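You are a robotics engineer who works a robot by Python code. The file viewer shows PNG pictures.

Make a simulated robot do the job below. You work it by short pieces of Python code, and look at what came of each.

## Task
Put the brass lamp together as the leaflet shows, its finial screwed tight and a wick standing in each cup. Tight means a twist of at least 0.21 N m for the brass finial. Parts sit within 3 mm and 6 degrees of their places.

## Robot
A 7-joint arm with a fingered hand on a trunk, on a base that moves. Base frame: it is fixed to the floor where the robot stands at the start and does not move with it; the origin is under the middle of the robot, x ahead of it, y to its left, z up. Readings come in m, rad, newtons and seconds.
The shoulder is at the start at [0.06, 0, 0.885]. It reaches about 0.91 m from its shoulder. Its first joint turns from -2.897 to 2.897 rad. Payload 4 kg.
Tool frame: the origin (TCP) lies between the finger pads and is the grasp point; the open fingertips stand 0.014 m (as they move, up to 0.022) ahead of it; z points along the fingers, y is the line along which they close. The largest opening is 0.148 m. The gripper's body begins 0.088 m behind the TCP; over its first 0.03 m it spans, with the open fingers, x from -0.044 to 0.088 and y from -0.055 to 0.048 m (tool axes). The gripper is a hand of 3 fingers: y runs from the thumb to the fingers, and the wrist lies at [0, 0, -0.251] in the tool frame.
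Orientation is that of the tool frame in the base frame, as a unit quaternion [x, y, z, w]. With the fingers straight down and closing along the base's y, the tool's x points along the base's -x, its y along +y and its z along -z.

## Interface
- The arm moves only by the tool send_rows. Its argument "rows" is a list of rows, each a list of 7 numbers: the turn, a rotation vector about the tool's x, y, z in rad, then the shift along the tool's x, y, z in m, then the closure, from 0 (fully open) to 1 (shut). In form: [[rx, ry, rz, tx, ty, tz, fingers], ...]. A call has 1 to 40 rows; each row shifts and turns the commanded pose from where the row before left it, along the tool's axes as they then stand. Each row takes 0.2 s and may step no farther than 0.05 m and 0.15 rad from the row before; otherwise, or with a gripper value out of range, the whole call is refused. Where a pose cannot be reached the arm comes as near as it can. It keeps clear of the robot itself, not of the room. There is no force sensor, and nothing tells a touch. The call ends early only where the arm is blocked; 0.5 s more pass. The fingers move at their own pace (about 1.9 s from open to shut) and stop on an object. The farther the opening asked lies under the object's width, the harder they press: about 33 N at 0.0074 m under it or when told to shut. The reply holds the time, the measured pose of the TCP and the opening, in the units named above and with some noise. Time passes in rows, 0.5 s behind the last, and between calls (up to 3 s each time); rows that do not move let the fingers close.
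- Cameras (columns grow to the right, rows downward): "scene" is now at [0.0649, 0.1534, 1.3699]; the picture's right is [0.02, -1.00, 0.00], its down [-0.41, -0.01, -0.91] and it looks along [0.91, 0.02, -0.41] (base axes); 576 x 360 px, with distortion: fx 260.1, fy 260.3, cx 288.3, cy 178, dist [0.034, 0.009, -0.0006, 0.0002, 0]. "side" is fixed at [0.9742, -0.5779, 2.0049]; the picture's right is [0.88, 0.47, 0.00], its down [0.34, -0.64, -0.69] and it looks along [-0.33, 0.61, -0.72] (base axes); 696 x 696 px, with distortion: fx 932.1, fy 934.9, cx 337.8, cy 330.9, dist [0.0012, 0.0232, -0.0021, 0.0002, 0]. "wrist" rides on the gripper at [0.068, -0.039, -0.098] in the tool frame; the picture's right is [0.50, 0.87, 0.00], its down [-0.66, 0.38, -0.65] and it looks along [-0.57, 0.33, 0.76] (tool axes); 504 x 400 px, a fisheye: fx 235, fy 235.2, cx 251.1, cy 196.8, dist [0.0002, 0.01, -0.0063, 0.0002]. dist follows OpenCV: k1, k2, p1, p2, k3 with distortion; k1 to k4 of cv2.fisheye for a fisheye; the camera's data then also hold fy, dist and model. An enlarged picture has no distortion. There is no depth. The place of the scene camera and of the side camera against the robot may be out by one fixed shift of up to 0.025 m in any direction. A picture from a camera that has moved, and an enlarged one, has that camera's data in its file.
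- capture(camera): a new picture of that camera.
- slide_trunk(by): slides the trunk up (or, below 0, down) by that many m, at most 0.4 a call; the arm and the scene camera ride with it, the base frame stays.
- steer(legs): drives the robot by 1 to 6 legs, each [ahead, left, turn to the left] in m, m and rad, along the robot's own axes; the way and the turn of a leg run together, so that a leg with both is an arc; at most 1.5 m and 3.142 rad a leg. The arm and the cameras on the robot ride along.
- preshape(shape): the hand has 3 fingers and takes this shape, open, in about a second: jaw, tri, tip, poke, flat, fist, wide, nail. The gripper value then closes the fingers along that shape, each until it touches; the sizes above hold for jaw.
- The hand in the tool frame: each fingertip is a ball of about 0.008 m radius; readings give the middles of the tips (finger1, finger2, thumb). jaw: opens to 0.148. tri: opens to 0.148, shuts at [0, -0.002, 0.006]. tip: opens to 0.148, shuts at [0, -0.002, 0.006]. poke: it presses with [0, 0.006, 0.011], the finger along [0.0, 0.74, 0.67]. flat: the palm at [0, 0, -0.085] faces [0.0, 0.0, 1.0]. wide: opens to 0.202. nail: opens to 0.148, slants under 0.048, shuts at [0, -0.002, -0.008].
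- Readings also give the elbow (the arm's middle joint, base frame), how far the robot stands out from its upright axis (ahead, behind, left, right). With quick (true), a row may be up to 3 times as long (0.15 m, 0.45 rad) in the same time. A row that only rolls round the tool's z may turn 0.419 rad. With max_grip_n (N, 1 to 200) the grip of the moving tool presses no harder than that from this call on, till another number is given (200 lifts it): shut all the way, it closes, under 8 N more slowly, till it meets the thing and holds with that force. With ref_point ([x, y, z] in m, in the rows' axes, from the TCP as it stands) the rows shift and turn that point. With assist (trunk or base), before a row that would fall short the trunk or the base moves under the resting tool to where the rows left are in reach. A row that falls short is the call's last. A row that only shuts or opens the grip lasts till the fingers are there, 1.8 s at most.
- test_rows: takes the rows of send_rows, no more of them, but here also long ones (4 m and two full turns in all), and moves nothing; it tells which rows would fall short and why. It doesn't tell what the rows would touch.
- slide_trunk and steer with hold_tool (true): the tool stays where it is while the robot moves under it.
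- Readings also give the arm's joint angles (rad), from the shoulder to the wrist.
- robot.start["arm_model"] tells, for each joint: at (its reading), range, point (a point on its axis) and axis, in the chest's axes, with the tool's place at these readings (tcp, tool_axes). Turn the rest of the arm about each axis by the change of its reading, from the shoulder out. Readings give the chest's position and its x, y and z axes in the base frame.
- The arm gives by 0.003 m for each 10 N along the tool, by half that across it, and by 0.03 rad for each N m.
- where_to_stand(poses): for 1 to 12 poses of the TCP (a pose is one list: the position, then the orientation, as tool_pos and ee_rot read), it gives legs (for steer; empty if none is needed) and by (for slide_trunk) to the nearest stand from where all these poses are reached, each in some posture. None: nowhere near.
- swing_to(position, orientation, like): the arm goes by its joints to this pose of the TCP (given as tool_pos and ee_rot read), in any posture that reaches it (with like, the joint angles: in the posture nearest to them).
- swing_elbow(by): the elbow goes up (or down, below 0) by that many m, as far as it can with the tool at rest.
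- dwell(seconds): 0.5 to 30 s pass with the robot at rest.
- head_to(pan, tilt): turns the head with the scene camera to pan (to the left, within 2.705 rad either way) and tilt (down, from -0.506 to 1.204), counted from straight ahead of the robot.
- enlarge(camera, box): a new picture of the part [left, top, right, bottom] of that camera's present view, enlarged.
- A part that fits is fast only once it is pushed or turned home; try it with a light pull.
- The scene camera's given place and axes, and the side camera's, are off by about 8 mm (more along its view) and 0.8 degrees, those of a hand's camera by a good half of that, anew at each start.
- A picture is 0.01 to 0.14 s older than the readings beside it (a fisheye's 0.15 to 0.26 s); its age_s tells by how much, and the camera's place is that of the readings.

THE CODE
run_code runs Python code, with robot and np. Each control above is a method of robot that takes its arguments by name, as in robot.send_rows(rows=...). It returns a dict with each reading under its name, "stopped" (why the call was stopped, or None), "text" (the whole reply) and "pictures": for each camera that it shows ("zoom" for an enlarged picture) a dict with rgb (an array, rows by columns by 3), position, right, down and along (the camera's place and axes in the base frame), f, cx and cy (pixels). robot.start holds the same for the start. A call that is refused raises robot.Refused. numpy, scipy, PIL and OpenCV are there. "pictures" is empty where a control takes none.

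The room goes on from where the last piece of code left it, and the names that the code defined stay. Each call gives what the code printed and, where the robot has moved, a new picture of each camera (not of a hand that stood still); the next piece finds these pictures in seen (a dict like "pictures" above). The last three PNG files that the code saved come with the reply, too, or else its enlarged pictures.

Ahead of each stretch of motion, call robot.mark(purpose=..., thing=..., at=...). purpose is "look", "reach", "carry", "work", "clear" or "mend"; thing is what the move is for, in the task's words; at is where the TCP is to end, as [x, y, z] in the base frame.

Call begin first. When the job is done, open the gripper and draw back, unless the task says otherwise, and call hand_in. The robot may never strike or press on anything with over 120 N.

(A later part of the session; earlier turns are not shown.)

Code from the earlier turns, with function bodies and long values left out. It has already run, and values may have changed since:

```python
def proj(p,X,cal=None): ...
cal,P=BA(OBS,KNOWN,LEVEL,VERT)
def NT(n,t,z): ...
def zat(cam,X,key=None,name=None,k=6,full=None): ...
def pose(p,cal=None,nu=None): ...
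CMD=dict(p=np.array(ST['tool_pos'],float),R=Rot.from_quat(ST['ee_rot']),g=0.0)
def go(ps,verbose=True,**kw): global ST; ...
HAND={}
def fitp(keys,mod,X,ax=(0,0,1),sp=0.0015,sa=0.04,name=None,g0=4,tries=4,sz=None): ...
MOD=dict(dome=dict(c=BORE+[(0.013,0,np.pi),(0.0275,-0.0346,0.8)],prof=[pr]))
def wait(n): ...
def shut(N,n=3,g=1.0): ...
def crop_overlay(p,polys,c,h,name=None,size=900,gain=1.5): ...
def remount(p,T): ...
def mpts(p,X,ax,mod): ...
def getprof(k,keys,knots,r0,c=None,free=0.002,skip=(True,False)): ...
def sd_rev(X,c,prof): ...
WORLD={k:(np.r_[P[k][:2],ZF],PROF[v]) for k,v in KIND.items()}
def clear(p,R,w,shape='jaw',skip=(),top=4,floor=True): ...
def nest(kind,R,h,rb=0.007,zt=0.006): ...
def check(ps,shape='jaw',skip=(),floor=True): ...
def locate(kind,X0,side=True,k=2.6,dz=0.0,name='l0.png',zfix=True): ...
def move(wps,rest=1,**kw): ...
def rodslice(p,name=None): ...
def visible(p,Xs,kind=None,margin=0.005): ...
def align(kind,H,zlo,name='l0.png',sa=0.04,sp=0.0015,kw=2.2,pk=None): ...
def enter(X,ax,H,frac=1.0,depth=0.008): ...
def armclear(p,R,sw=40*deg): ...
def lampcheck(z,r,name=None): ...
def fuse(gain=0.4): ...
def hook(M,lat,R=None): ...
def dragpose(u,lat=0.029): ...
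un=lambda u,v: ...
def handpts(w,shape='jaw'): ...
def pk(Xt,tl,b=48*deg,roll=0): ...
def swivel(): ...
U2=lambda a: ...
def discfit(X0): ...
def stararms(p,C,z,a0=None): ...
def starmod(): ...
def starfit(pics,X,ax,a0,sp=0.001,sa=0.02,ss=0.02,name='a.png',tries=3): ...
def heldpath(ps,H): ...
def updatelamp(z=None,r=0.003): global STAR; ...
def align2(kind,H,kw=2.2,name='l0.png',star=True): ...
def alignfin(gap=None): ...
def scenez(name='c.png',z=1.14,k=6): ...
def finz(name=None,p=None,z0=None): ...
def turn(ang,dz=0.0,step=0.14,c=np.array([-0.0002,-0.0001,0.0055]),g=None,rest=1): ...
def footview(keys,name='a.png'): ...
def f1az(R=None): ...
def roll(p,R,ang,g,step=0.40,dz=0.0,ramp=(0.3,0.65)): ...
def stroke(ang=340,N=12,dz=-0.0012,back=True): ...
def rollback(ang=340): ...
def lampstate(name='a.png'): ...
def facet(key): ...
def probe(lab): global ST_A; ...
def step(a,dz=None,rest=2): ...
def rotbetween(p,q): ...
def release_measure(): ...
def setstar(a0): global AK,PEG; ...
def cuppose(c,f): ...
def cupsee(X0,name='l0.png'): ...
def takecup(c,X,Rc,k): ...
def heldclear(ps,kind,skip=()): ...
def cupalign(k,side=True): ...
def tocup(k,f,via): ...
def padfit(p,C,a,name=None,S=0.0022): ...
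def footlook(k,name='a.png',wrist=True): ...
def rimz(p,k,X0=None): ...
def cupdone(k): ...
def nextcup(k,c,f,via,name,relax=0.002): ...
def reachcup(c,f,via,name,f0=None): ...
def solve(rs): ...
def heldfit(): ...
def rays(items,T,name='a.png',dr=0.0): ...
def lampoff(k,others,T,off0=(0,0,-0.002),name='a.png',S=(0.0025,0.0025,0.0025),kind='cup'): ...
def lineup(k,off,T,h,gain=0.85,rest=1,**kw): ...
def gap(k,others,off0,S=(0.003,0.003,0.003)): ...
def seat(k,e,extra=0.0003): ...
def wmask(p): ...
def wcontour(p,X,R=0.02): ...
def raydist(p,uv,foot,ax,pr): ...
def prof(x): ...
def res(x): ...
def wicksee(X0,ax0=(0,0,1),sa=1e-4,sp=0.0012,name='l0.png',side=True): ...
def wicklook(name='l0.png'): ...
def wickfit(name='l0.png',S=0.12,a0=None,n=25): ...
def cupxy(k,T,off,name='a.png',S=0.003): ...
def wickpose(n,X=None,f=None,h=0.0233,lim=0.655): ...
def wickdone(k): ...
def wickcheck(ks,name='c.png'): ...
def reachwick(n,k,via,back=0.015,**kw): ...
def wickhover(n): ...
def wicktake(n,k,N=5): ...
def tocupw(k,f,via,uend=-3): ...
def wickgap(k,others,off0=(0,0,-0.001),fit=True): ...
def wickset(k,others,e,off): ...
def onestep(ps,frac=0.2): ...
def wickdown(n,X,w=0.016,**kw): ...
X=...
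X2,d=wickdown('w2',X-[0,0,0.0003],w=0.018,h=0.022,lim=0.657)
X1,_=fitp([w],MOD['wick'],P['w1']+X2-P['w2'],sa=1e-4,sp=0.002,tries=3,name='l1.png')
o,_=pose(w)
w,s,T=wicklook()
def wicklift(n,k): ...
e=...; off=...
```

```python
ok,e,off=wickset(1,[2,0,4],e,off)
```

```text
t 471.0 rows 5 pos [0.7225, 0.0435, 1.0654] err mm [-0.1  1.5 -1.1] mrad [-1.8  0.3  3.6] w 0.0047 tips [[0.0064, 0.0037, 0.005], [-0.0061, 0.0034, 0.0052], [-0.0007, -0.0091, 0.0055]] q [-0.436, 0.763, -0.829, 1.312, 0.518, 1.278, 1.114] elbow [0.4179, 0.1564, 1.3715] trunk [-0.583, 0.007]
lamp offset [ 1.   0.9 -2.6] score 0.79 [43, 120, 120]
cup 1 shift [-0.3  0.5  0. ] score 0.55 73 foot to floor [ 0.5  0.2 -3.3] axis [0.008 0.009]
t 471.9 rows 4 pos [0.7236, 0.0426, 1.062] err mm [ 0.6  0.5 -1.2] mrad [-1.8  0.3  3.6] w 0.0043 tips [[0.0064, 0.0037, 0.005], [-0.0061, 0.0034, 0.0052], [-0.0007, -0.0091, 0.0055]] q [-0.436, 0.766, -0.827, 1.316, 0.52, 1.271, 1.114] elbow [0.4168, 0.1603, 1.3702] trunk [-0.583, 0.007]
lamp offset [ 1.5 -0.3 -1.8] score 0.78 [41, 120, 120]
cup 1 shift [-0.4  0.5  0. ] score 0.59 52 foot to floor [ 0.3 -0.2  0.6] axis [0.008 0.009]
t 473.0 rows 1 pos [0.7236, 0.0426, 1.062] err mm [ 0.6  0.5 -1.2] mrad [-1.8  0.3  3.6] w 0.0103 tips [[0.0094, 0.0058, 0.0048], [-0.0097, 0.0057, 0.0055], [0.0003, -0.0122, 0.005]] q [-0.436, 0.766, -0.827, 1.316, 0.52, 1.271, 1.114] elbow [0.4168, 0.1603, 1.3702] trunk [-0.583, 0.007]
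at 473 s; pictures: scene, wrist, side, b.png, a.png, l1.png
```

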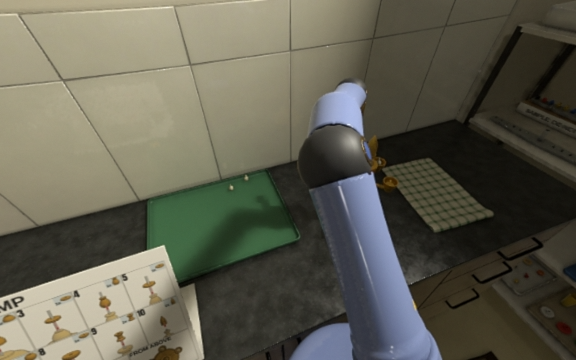

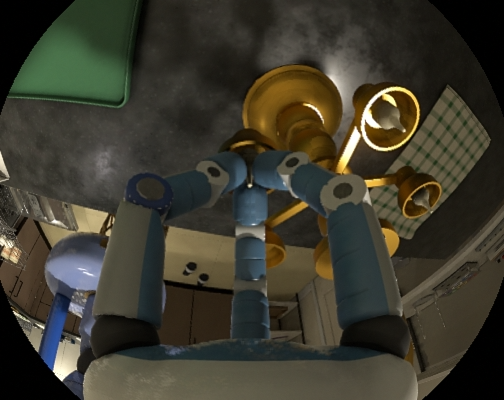

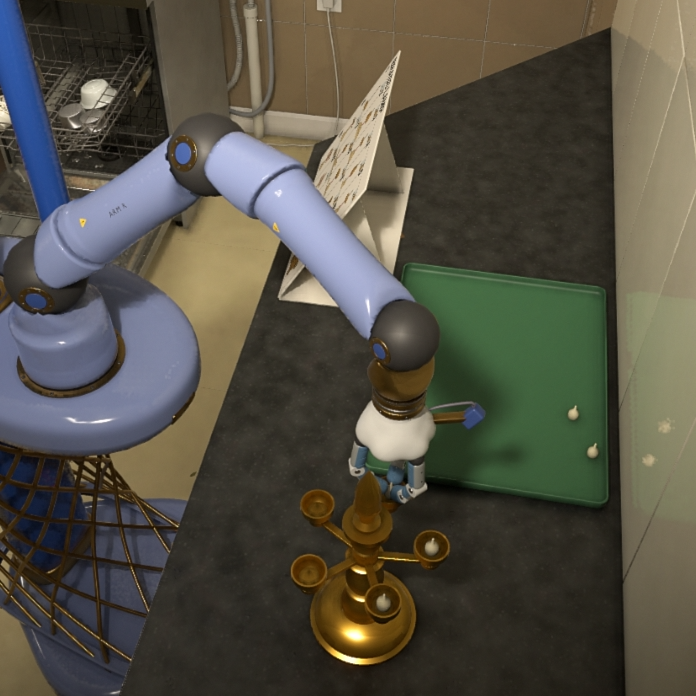

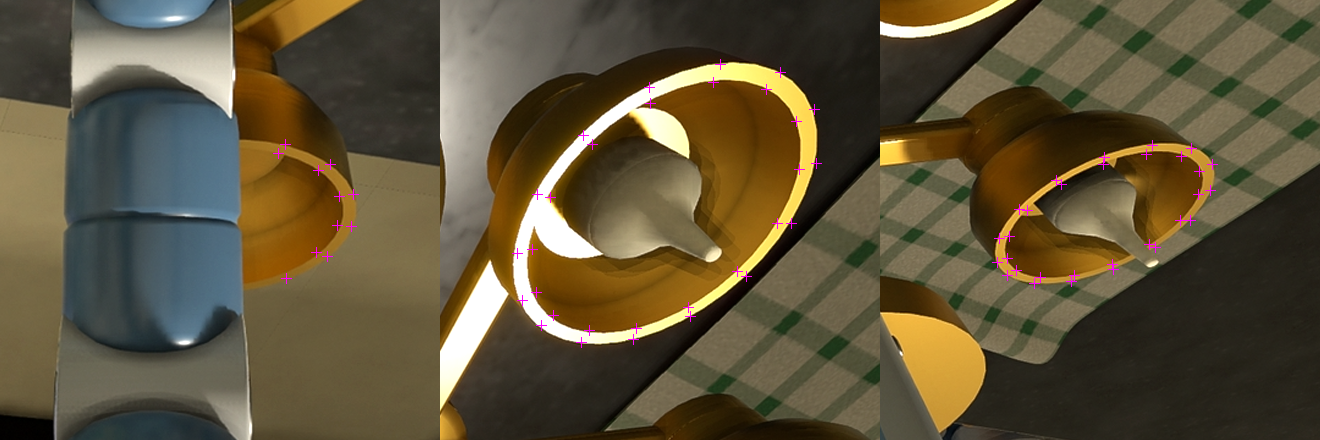

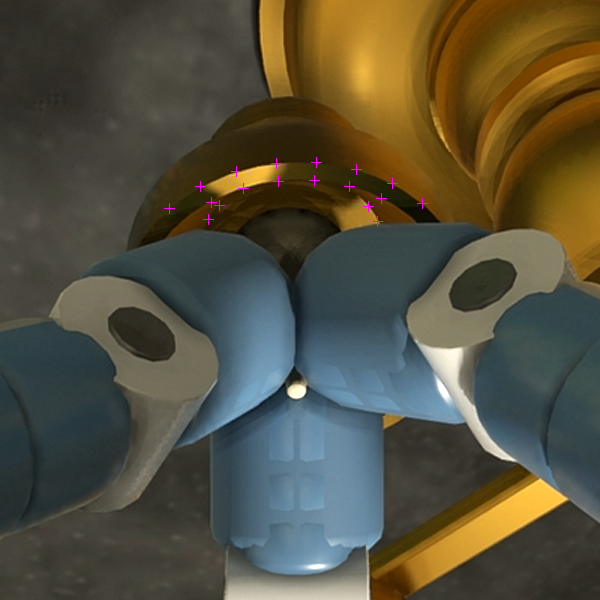

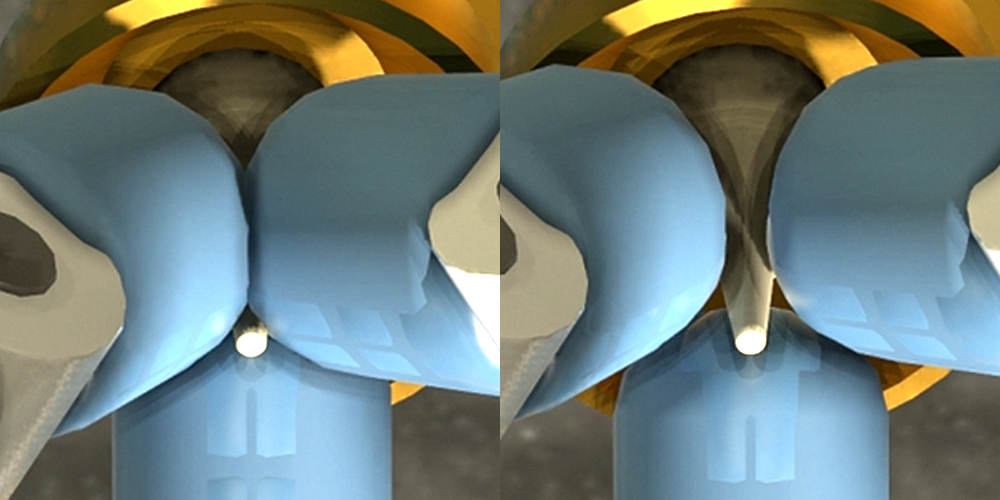

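```python
ps,G,Rw,ok=reachwick('w1',1,[(0.735,0.12,1.097),(0.785,0.30,1.02)],h=0.022,lim=0.657,back=0.018); ps=onestep(ps,0.05)
if ok:
    robot.mark(purpose="reach", thing="wick (step 12)", at=list(map(float,G))); go(ps); X=wickhover('w1'); wickcheck([0,4,1])
    if np.linalg.norm(X-P['w1'])<0.004:
        X2,d=wickdown('w1',np.r_[X[:2],(X[2]+P['w1'][2]-0.001)/2],w=0.018,h=0.022,lim=0.657)
```

```text
w1 azimuth 26.2 tilt 26.5
rows 18 reach 0.6476 [('w1', (13.8, 'f1.0', 15)), ('L_wick1', (16.0, 'f2.0', 0)), ('L_cup1', (25.1, 'th.0', 0)), ('floor', (25.3, 'f2.0', 15)), ('L_fin', (34.6, 'palm', 0))]
[('w1', 2.7, 'f2.0'), ('floor', 10.3, 'f2.0'), ('rim', 28.1, 'f1.0'), ('wall', 30.6, 'f1.1'), ('w3', 42.9, 'f2.1')]
every row is in reach
fingertips at the last pose, as now bent (base frame): [[0.88, 0.42, 0.892], [0.871, 0.404, 0.884], [0.861, 0.423, 0.884]]
t 477.2 rows 20 pos [0.8615, 0.4116, 0.9071] err mm [ 0.   1.2 -0. ] mrad [ 0.8 -1.8 -3.5] w 0.0251 tips [[0.0182, 0.01, 0.0066], [-0.0188, 0.0092, 0.0066], [-0.0006, -0.0213, 0.0058]] q [-0.607, 1.312, -0.499, 0.656, 0.607, 0.794, 0.838] elbow [0.4612, 0.2532, 1.2019] trunk [-0.583, 0.007]
resync [1.2 0.3 0.6] [ 0.2 -2.6 -3.4]
fit [0.871  0.4136 0.8912] [-0.002  0.003  1.   ] [0.654, 0.653, 0.652]
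seen - map [-0.  -1.6 -0.4]
fit [ 0.8001 -0.0058  1.0628] [ 0.001 -0.008  1.   ] [0.835, 0.834]
wick 0 off the cup centre, mm [0.2 0.6 0. ] lean [ 0.001 -0.008]
fit [ 0.7806 -0.0972  1.0642] [-0.001 -0.013  1.   ] [0.805, 0.804]
wick 4 off the cup centre, mm [ 0.9 -0.3  0. ] lean [-0.001 -0.013]
fit [0.723  0.0424 1.0627] [ 0.003 -0.021  1.   ] [0.794, 0.794]
wick 1 off the cup centre, mm [0.7 0.8 0. ] lean [ 0.003 -0.021]
w1 azimuth 26.2 tilt 26.5
t 478.5 rows 6 pos [0.8691, 0.4125, 0.8907] err mm [0.5 0.1 0.4] mrad [ 0.8 -1.8 -2.7] w 0.0192 tips [[0.0138, 0.0071, 0.0049], [-0.0138, 0.0079, 0.0047], [-0.0003, -0.0169, 0.0058]] q [-0.581, 1.389, -0.504, 0.541, 0.602, 0.819, 0.871] elbow [0.4697, 0.2456, 1.175] trunk [-0.583, 0.007]
fit [0.8716 0.4132 0.8893] [-0.001  0.     1.   ] [0.64, 0.64, 0.64]
top in tool [1.8 1.8 1.8] axis in tool [ 0.386  0.222 -0.895]
grip point off by mm [ 0.6 -0.4 -1.1]
at 479 s; pictures: scene, wrist, side, t.png, c.png, l0.png
```

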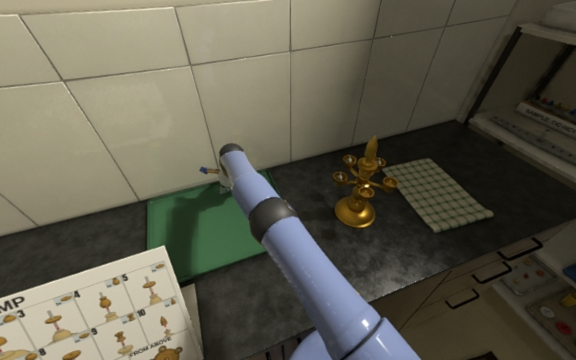

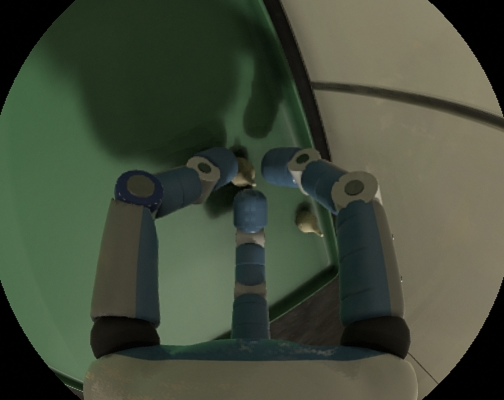

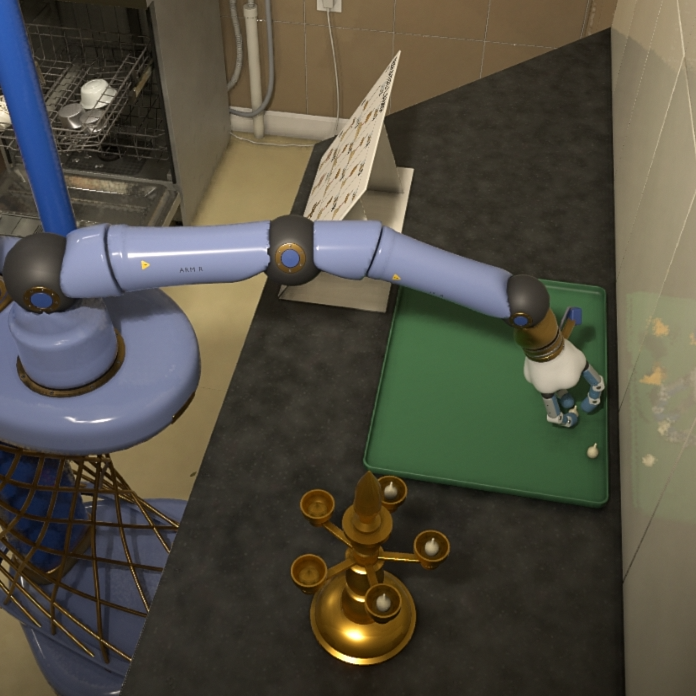

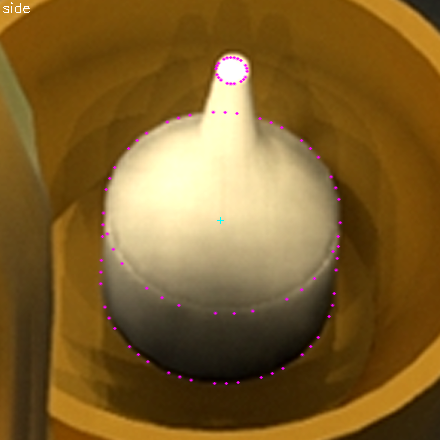

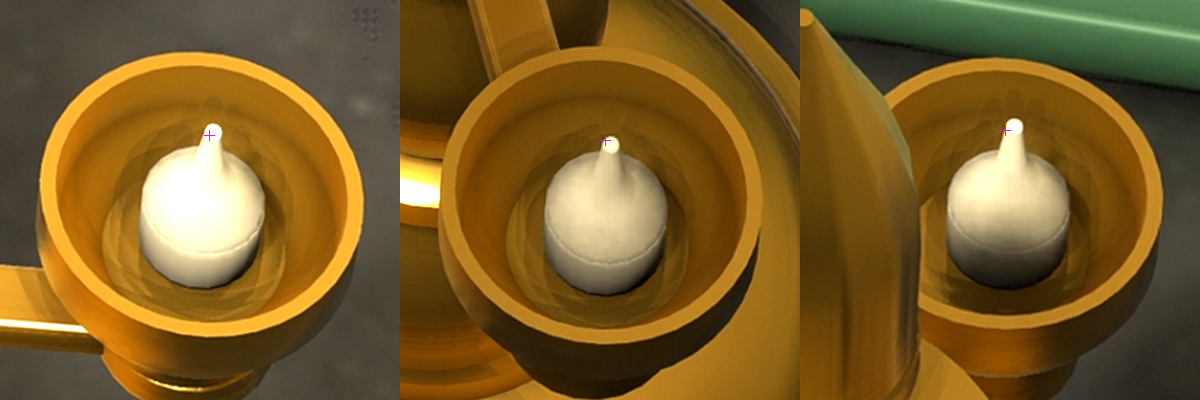

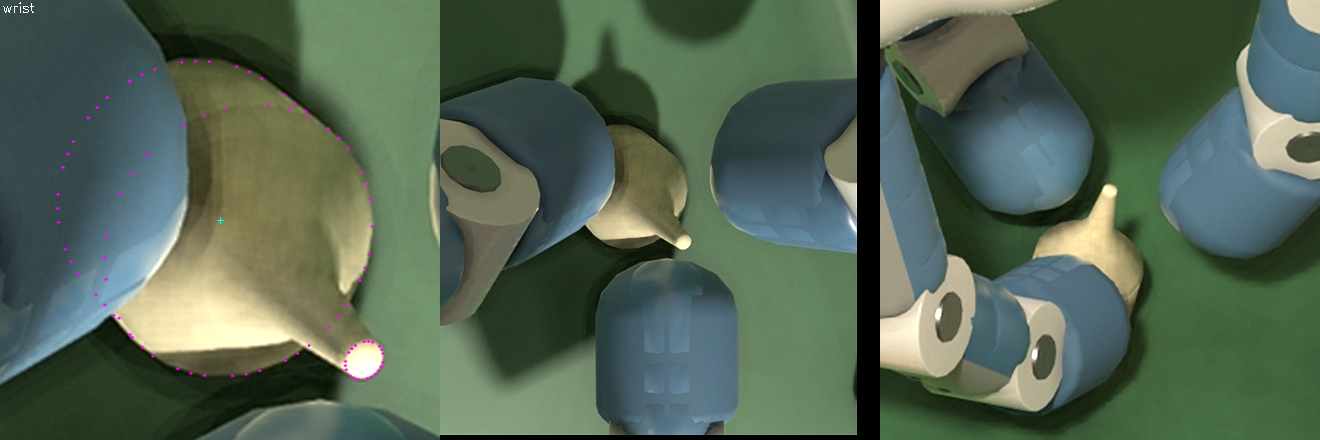

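```python
shut(5,n=2)
if wicklift('w1',2):
    ps,ok=tocupw(2,46,[(0.765,0.30,1.03),(0.645,0.07,1.10)])
    if ok: go(ps); fuse(); e,off=wickgap(2,[3,1,0])
```

```text
t 479.8 rows 2 pos [0.8691, 0.4124, 0.8912] err mm [ 0.5 -0.   0.9] mrad [ 1.8 -3.5 -2.7] w 0.0036 tips [[0.0081, 0.0054, 0.0054], [-0.0075, 0.0037, 0.0044], [0.0002, -0.0064, 0.0046]] q [-0.581, 1.388, -0.504, 0.543, 0.602, 0.819, 0.869] elbow [0.4676, 0.2455, 1.1791] trunk [-0.583, 0.007]
t 481.0 rows 5 pos [0.8634, 0.4131, 0.9093] err mm [-2.   2.3 -0.2] mrad [ 1.8 -3.5 -2.7] w 0.0036 tips [[0.0081, 0.0054, 0.0054], [-0.0075, 0.0037, 0.0044], [0.0002, -0.0064, 0.0046]] q [-0.599, 1.321, -0.497, 0.627, 0.6, 0.808, 0.846] elbow [0.4668, 0.2511, 1.2001] trunk [-0.583, 0.007]
wick in hand: top [ 1.2  0.9 -0.2] axis [ 0.167  0.162 -0.973] [np.float64(0.52), np.float64(0.52), np.float64(0.48), np.float64(0.48)]
at 481 s; pictures: scene, wrist, side, l0.png
```

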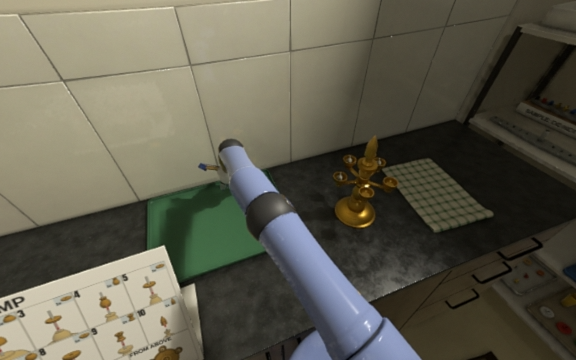

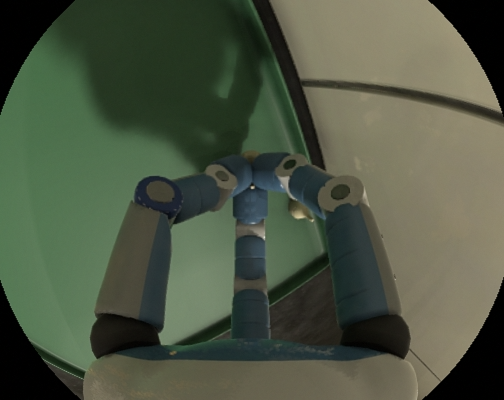

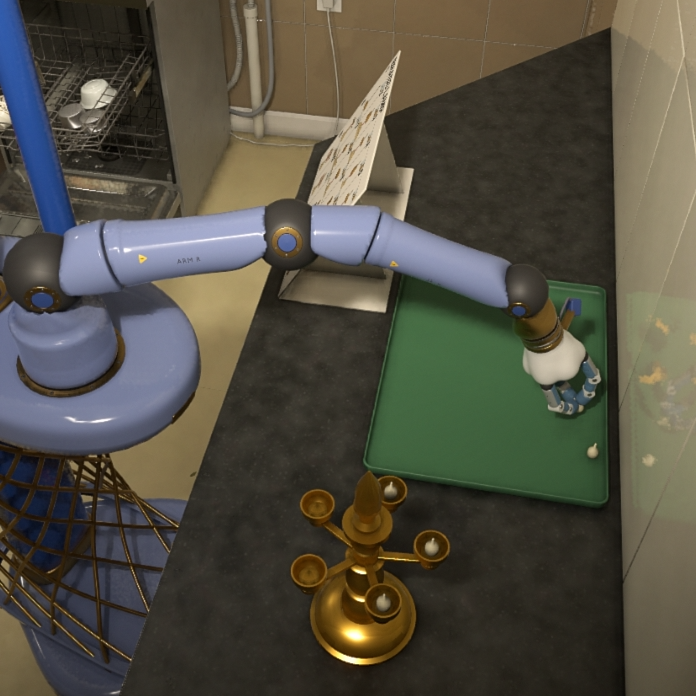

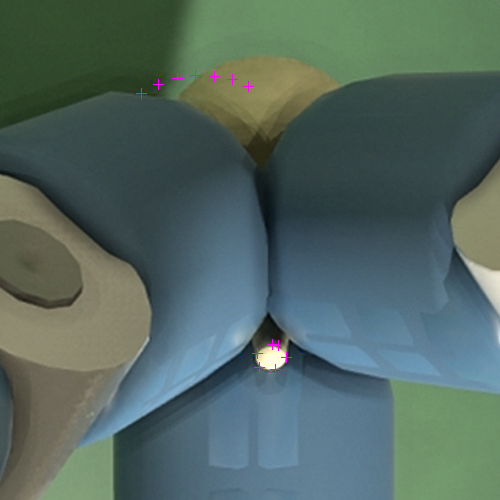

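```python
GC0=np.array([0.0007,0.0009,0.006]); HAND.update(h=np.array([0,0,0.001]),a=np.array([0.01,0.03,-1.])); wickfit('l0.png',S=0.03)
if np.linalg.norm(HAND['a'][:2])<0.08:
    ps,ok=tocupw(2,46,[(0.765,0.30,1.03),(0.645,0.07,1.10)])
    if ok: go(ps); fuse(); e,off=wickgap(2,[3,1,0])
```

```text
wick in hand: top [0.8 1.1 0.4] axis [ 0.008  0.016 -1.   ] [np.float64(0.64), np.float64(0.64), np.float64(0.64), np.float64(0.64)]
rows 24 reach 0.6497 [('L_cup2', (16.3, 'th.0', 21)), ('L_fin', (22.1, 'palm', 21)), ('L_dish', (29.4, 'f1.1', 21)), ('L_pad2', (38.1, 'f1.0', 21)), ('wall', (41.3, 'f1.1', 0))]
held part clears 23.4 ('L_pad2', 21)
every row is in reach
fingertips at the last pose, as now bent (base frame): [[0.658, -0.011, 1.074], [0.653, -0.025, 1.074], [0.644, -0.016, 1.074]]
t 485.9 rows 24 pos [0.6525, -0.0183, 1.0784] err mm [ 1.4  0.1 -1.2] mrad [-3.2 -3.   0.5] w 0.003 tips [[0.0075, 0.0036, 0.0046], [-0.0075, 0.0037, 0.0044], [0.0002, -0.0064, 0.0046]] q [-0.262, 0.487, -0.63, 1.611, 0.318, 1.127, -0.201] elbow [0.3598, 0.1026, 1.4328] trunk [-0.583, 0.007]
resync [ 1.4 -0.1 -0.5] [-2.4 -3.5  0.9]
wick in hand: top [0.8 1.3 0.3] axis [ 0.001  0.017 -1.   ] [np.float64(0.64), np.float64(0.64), np.float64(0.64), np.float64(0.64)]
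lamp offset [ 0.8  0.5 -2. ] score 0.77 [42, 120, 120]
cup 2 shift [ 0.1 -0.6  0. ] score 0.54 126 foot to floor [ -0.6  -0.5 -17.5] axis [-0.002 -0.005]
at 486 s; pictures: scene, wrist, side, l1.png, b.png, a.png
```

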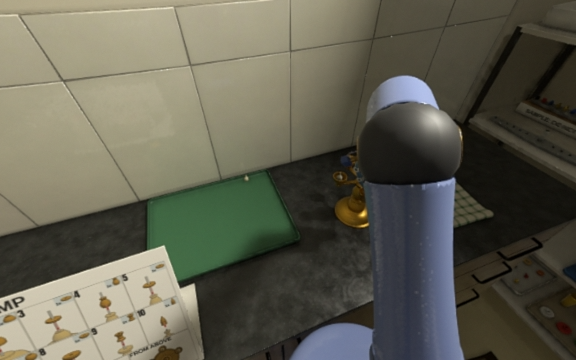

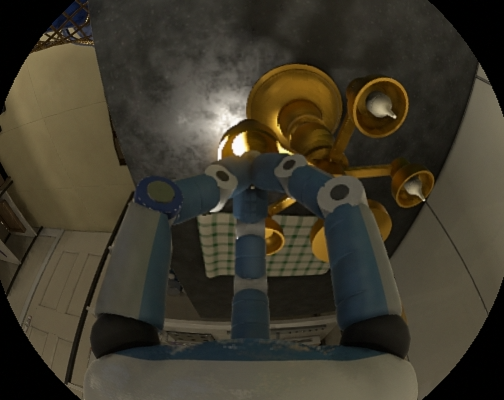

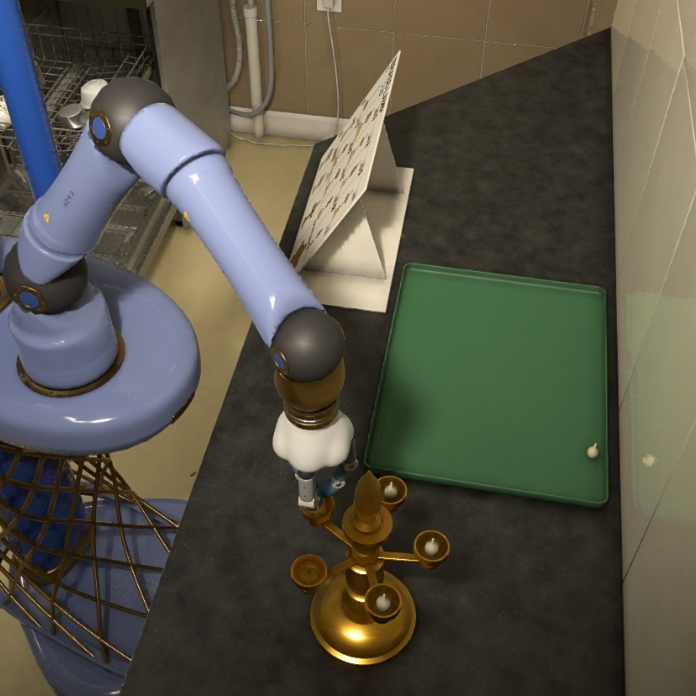

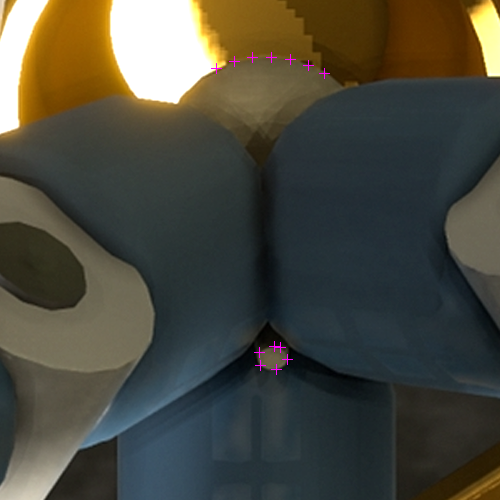

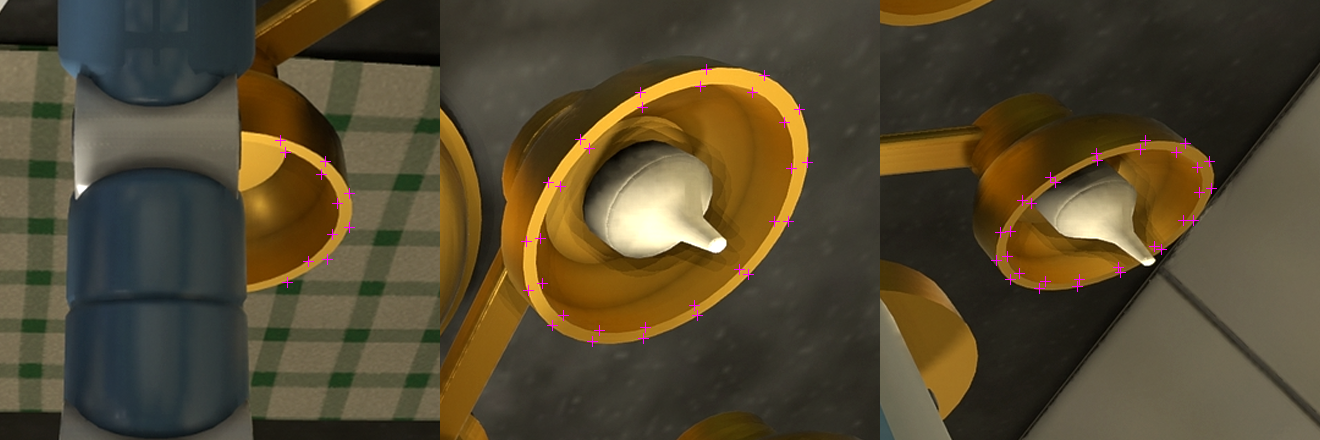

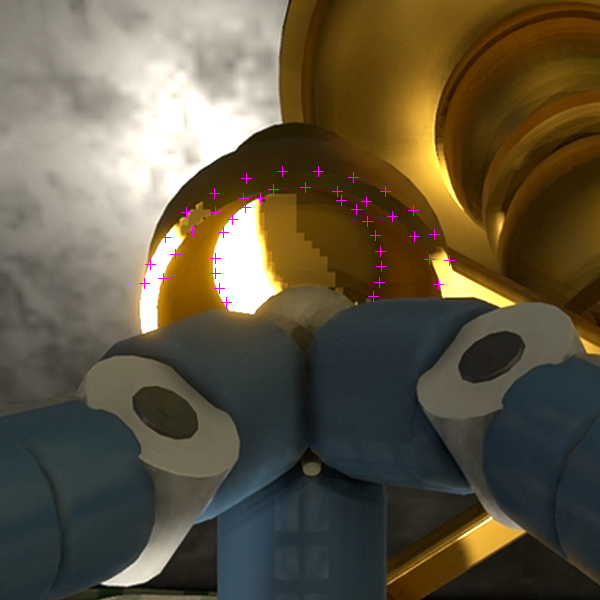

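```python
ok,e,off=wickset(2,[3,1,0],e,off)
for w_ in (0.012,0.016,0.02):
    for f in (None,5,35):
        G,R=wickpose('w3',f=f,h=0.0215,lim=0.659); print(w_,f,clear(G,R,w_,top=4))
```

```text
t 487.1 rows 5 pos [0.6513, -0.0178, 1.0653] err mm [0.1 1.  0.4] mrad [-4.  -0.7 -1.2] w 0.003 tips [[0.0075, 0.0036, 0.0046], [-0.0075, 0.0037, 0.0044], [0.0002, -0.0064, 0.0046]] q [-0.257, 0.499, -0.621, 1.635, 0.328, 1.091, -0.209] elbow [0.3692, 0.1039, 1.4304] trunk [-0.583, 0.007]
lamp offset [ 0.3  0.  -2.6] score 0.75 [46, 120, 120]
cup 2 shift [-0.  -0.5  0. ] score 0.47 68 foot to floor [ 0.1 -0.8 -4.4] axis [-0.002 -0.004]
t 488.0 rows 4 pos [0.6503, -0.0196, 1.0605] err mm [-1.  -0.3  0.1] mrad [-2.7 -2.3 -1.2] w 0.0031 tips [[0.0075, 0.0036, 0.0046], [-0.0075, 0.0037, 0.0044], [0.0002, -0.0064, 0.0046]] q [-0.255, 0.504, -0.62, 1.641, 0.332, 1.08, -0.211] elbow [0.3692, 0.101, 1.4276] trunk [-0.583, 0.007]
lamp offset [ 0.  -0.1 -3.1] score 0.74 [46, 120, 120]
cup 2 shift [-0.1 -0.6  0. ] score 0.45 56 foot to floor [-0.  -0.3 -0.4] axis [-0.003 -0.004]
t 489.0 rows 1 pos [0.6513, -0.0189, 1.0589] err mm [ 0.   0.4 -1.5] mrad [-4.  -0.7 -1.2] w 0.0097 tips [[0.0101, 0.0056, 0.0053], [-0.0111, 0.0054, 0.0052], [0.0004, -0.0107, 0.0054]] q [-0.253, 0.506, -0.618, 1.642, 0.332, 1.079, -0.213] elbow [0.3686, 0.1047, 1.4275] trunk [-0.583, 0.007]
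w3 azimuth 20.9 tilt 32.0
0.012 None [('w3', 0.7, 'th.0'), ('wall', 4.0, 'f1.1'), ('rim', 9.5, 'f1.0'), ('floor', 9.7, 'f2.0')]
w3 azimuth 20.9 tilt 32.0
0.012 5 [('w3', -0.8, 'f2.0'), ('wall', 4.4, 'f1.1'), ('floor', 8.1, 'f2.0'), ('rim', 9.2, 'f1.0')]
w3 azimuth 20.9 tilt 32.0
0.012 35 [('w3', -0.6, 'th.0'), ('wall', 5.3, 'f1.1'), ('floor', 8.2, 'th.0'), ('rim', 9.4, 'f1.0')]
w3 azimuth 20.9 tilt 32.0
0.016 None [('w3', 1.9, 'th.0'), ('wall', 2.7, 'f1.1'), ('floor', 9.1, 'f2.0'), ('rim', 10.3, 'f1.0')]
w3 azimuth 20.9 tilt 32.0
0.016 5 [('w3', 0.2, 'f2.0'), ('wall', 3.1, 'f1.1'), ('floor', 7.3, 'f2.0'), ('rim', 10.0, 'f1.0')]
w3 azimuth 20.9 tilt 32.0
0.016 35 [('w3', 0.4, 'th.0'), ('wall', 4.1, 'f1.1'), ('floor', 7.5, 'th.0'), ('rim', 10.1, 'f1.0')]
w3 azimuth 20.9 tilt 32.0
0.02 None [('wall', 1.4, 'f1.1'), ('w3', 3.1, 'th.0'), ('floor', 8.6, 'f2.0'), ('rim', 11.2, 'f1.0')]
w3 azimuth 20.9 tilt 32.0
0.02 5 [('w3', 1.5, 'f2.0'), ('wall', 1.8, 'f1.1'), ('floor', 6.5, 'f2.0'), ('rim', 10.8, 'f1.0')]
w3 azimuth 20.9 tilt 32.0
0.02 35 [('w3', 1.6, 'th.0'), ('wall', 2.9, 'f1.1'), ('floor', 6.7, 'th.0'), ('rim', 10.9, 'f1.0')]
at 489 s; pictures: scene, wrist, side, b.png, a.png, l1.png
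```

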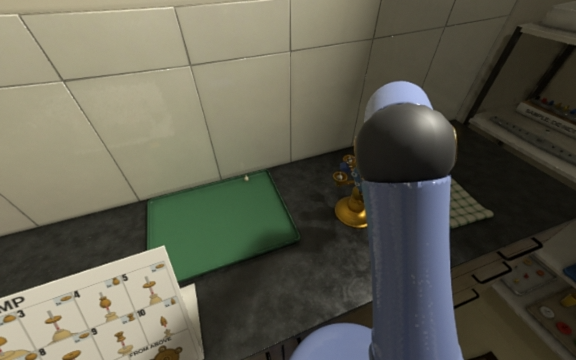

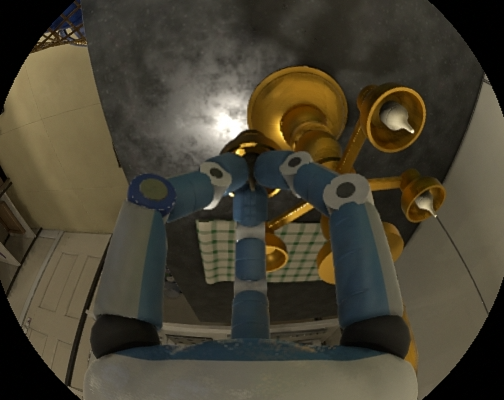

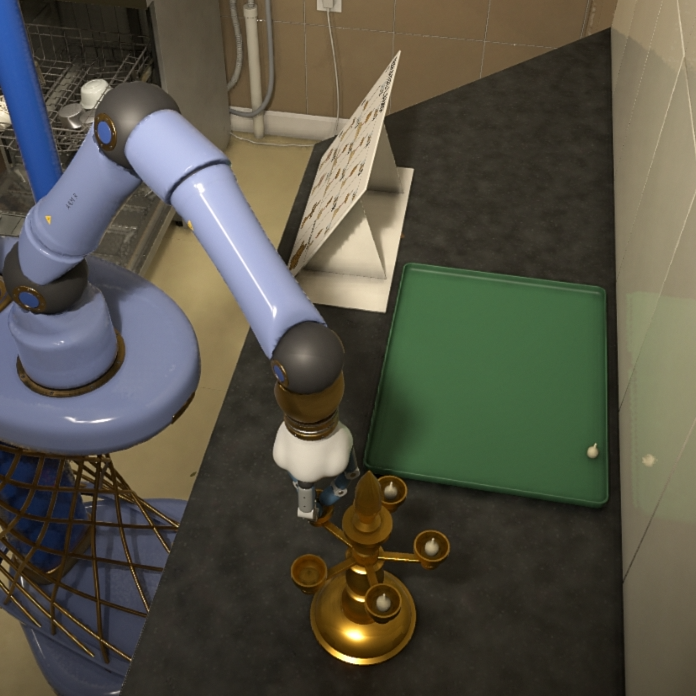

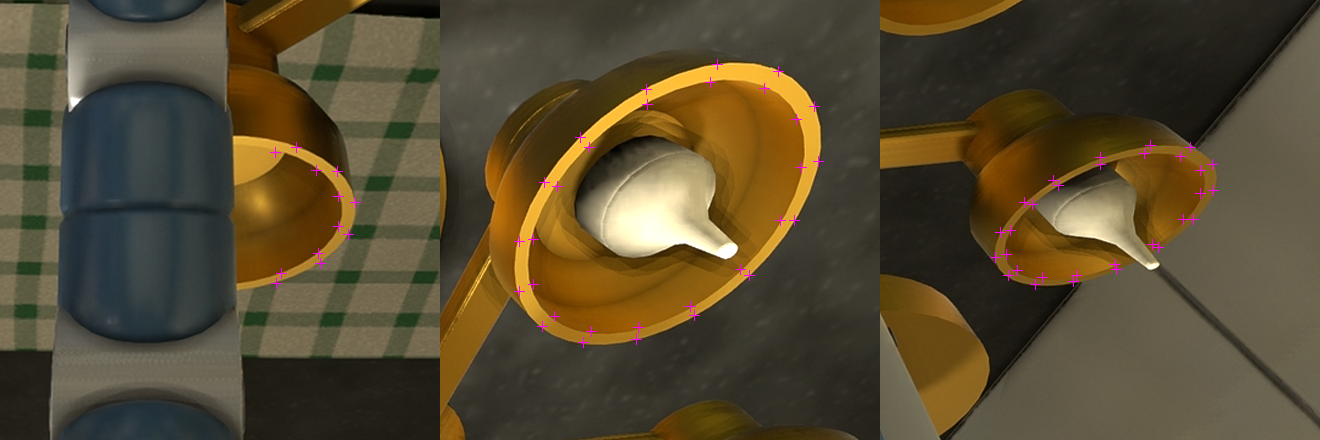

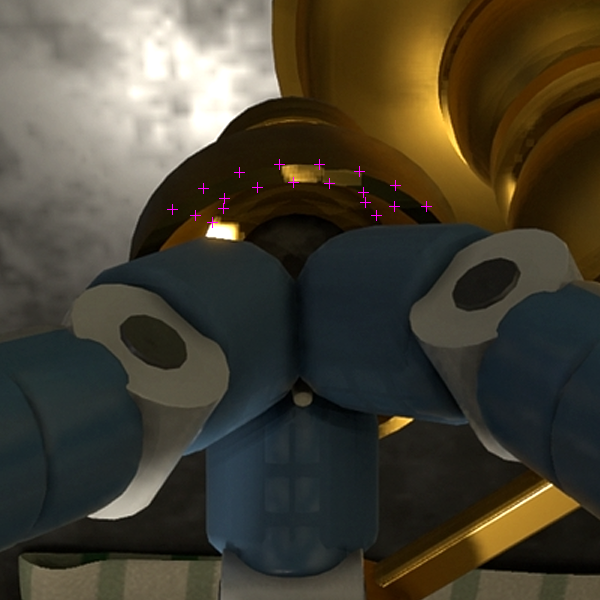

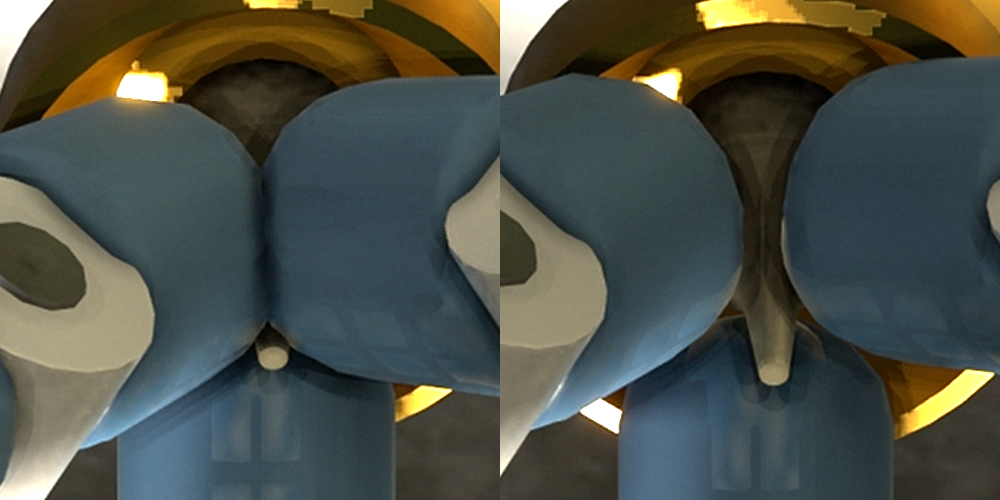

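```python
ps,G,Rw,ok=reachwick('w3',2,[(0.65,0.07,1.102),(0.80,0.27,1.02)],h=0.0215,lim=0.657,back=0.020); ps=onestep(ps,0.05)
if ok:
    robot.mark(purpose="reach", thing="wick (step 12)", at=list(map(float,G))); go(ps); X=wickhover('w3'); wickcheck([0,4,1,2])
    T=(CMD['p']+[0,0,-0.0005],CMD['R']); dd=X-P['w3']; Xc=NT(1.0185,0.11,0.86); w=remount(zat('wrist',Xc,'vw',k=2.5),T)
    ov=[(np.array([NT(n,t,0.8605) for t in np.linspace(0.05,0.2,12)])+dd,c) for n,c in ((1.0185,(255,0,255)),(1.0135,(0,255,255)),(1.0235,(0,255,0)))]
    crop_overlay(w,ov,proj(w,Xc),240,'a.png',size=700,gain=1.6)
```

```text
w3 azimuth 20.9 tilt 32.5
rows 20 reach 0.644 [('wall', (10.4, 'f1.1', 17)), ('L_wick2', (13.3, 'f2.0', 0)), ('w3', (14.4, 'f1.0', 17)), ('L_cup2', (22.5, 'th.0', 0)), ('floor', (24.6, 'f2.0', 17))]
[('w3', 1.8, 'th.0'), ('wall', 2.9, 'f1.1'), ('floor', 9.1, 'f2.0'), ('rim', 10.4, 'f1.0'), ('leaflet', 320.8, 'wrist')]
every row is in reach
fingertips at the last pose, as now bent (base frame): [[0.928, 0.363, 0.893], [0.918, 0.348, 0.884], [0.912, 0.366, 0.884]]
t 493.6 rows 22 pos [0.9065, 0.3554, 0.9069] err mm [-0.4  1.9 -0.2] mrad [-0.9  4.1 -2.5] w 0.0244 tips [[0.0188, 0.0101, 0.0055], [-0.0176, 0.0102, 0.0059], [0.0002, -0.0214, 0.0062]] q [-0.531, 1.321, -0.52, 0.686, 0.689, 0.672, 0.78] elbow [0.4767, 0.2294, 1.1988] trunk [-0.583, 0.007]
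resync [0.2 1.8 0.5] [-0.1  3.9 -2.1]
fit [0.92   0.3571 0.8903] [-0.002  0.002  1.   ] [0.667, 0.666, 0.666]
seen - map [ 0.  -1.4 -1.4]
fit [ 0.8001 -0.0058  1.0628] [ 0.    -0.006  1.   ] [0.834, 0.834]
wick 0 off the cup centre, mm [0.2 0.6 0. ] lean [ 0.    -0.006]
fit [ 0.7805 -0.0969  1.0636] [-0.001 -0.011  1.   ] [0.805, 0.804]
wick 4 off the cup centre, mm [ 0.9 -0.3  0. ] lean [-0.001 -0.011]
fit [0.7227 0.0429 1.0619] [-0.001 -0.017  1.   ] [0.794, 0.794]
wick 1 off the cup centre, mm [0.7 0.9 0. ] lean [-0.001 -0.017]
fit [ 0.6526 -0.0188  1.063 ] [ 0.001 -0.003  1.   ] [0.819, 0.819]
wick 2 off the cup centre, mm [-0.1 -0.   0. ] lean [ 0.001 -0.003]
at 494 s; pictures: scene, wrist, side, t.png, c.png, a.png
```

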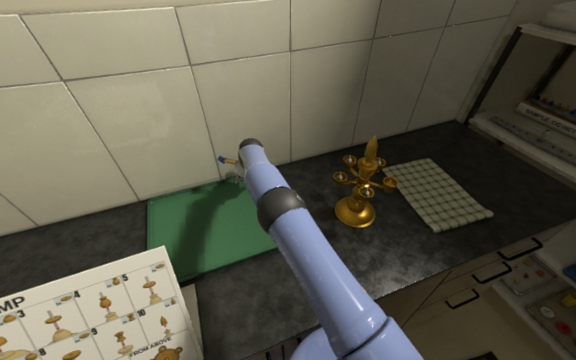

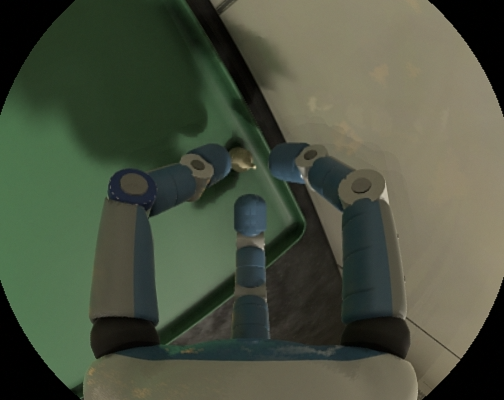

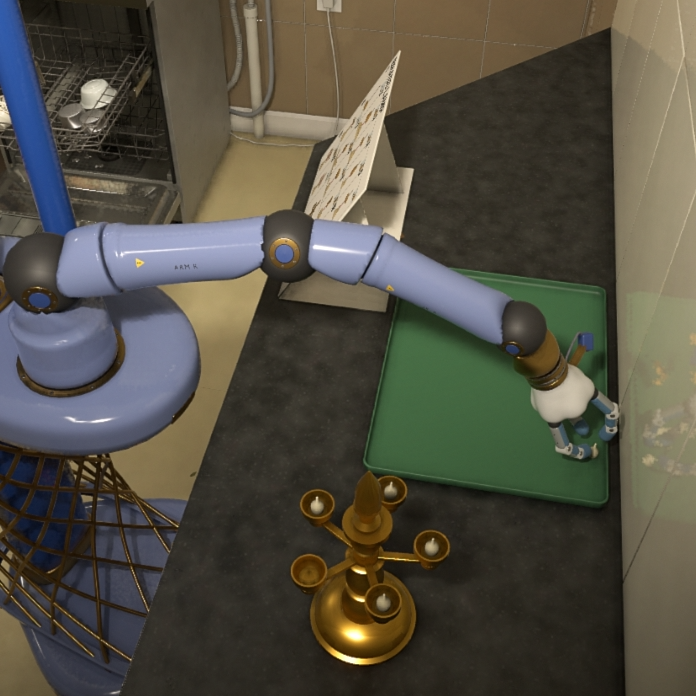

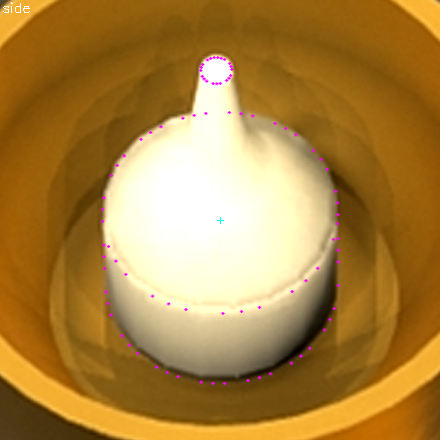

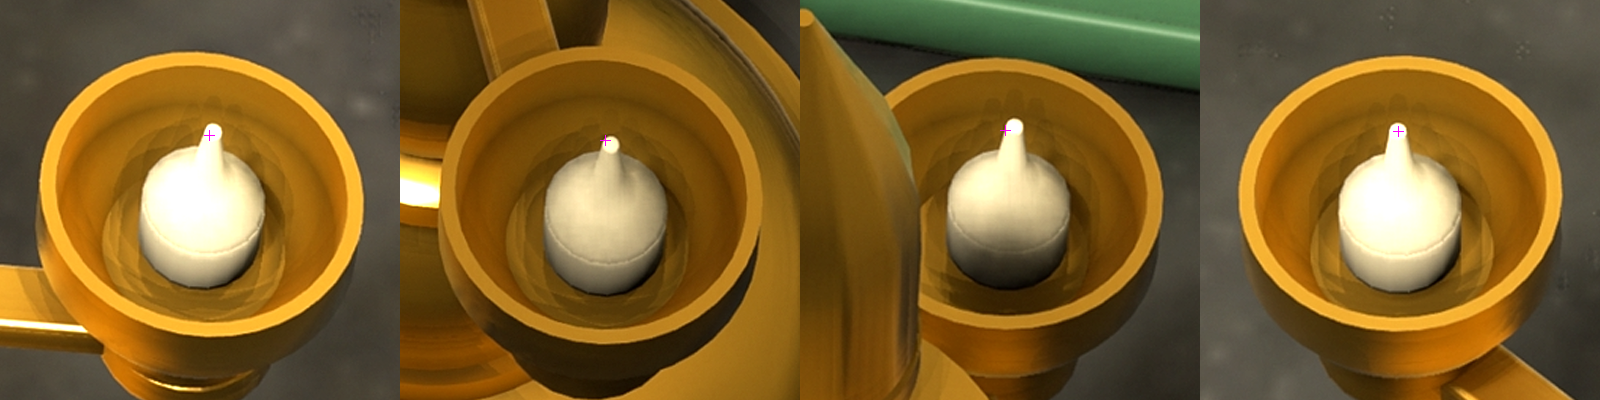

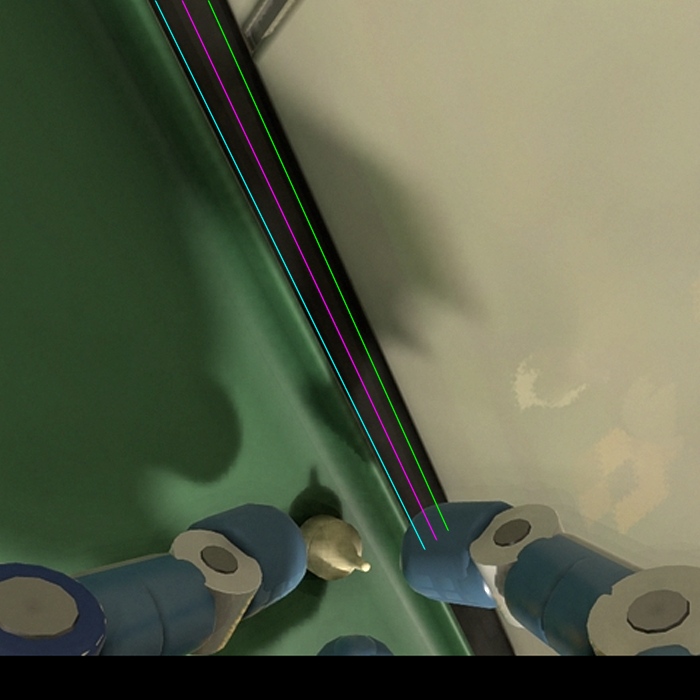

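```python
X2,d=wickdown('w3',X,w=0.018,h=0.0218,lim=0.657)
```

```text
w3 azimuth 20.9 tilt 32.5
t 495.0 rows 7 pos [0.9166, 0.3563, 0.8893] err mm [-0.4  0.4  0.2] mrad [-0.9  4.1 -2.3] w 0.0176 tips [[0.015, 0.0087, 0.0064], [-0.0146, 0.008, 0.0055], [-0.0007, -0.0169, 0.0057]] q [-0.492, 1.421, -0.538, 0.525, 0.677, 0.714, 0.84] elbow [0.4828, 0.2216, 1.1675] trunk [-0.583, 0.007]
fit [0.9207 0.357  0.8907] [-0.006  0.001  1.   ] [0.646, 0.645, 0.643]
top in tool [3.6 2.4 0.3] axis in tool [ 0.463  0.263 -0.846]
grip point off by mm [ 0.7 -0.   1. ]
at 495 s; pictures: scene, wrist, side, l0.png
```

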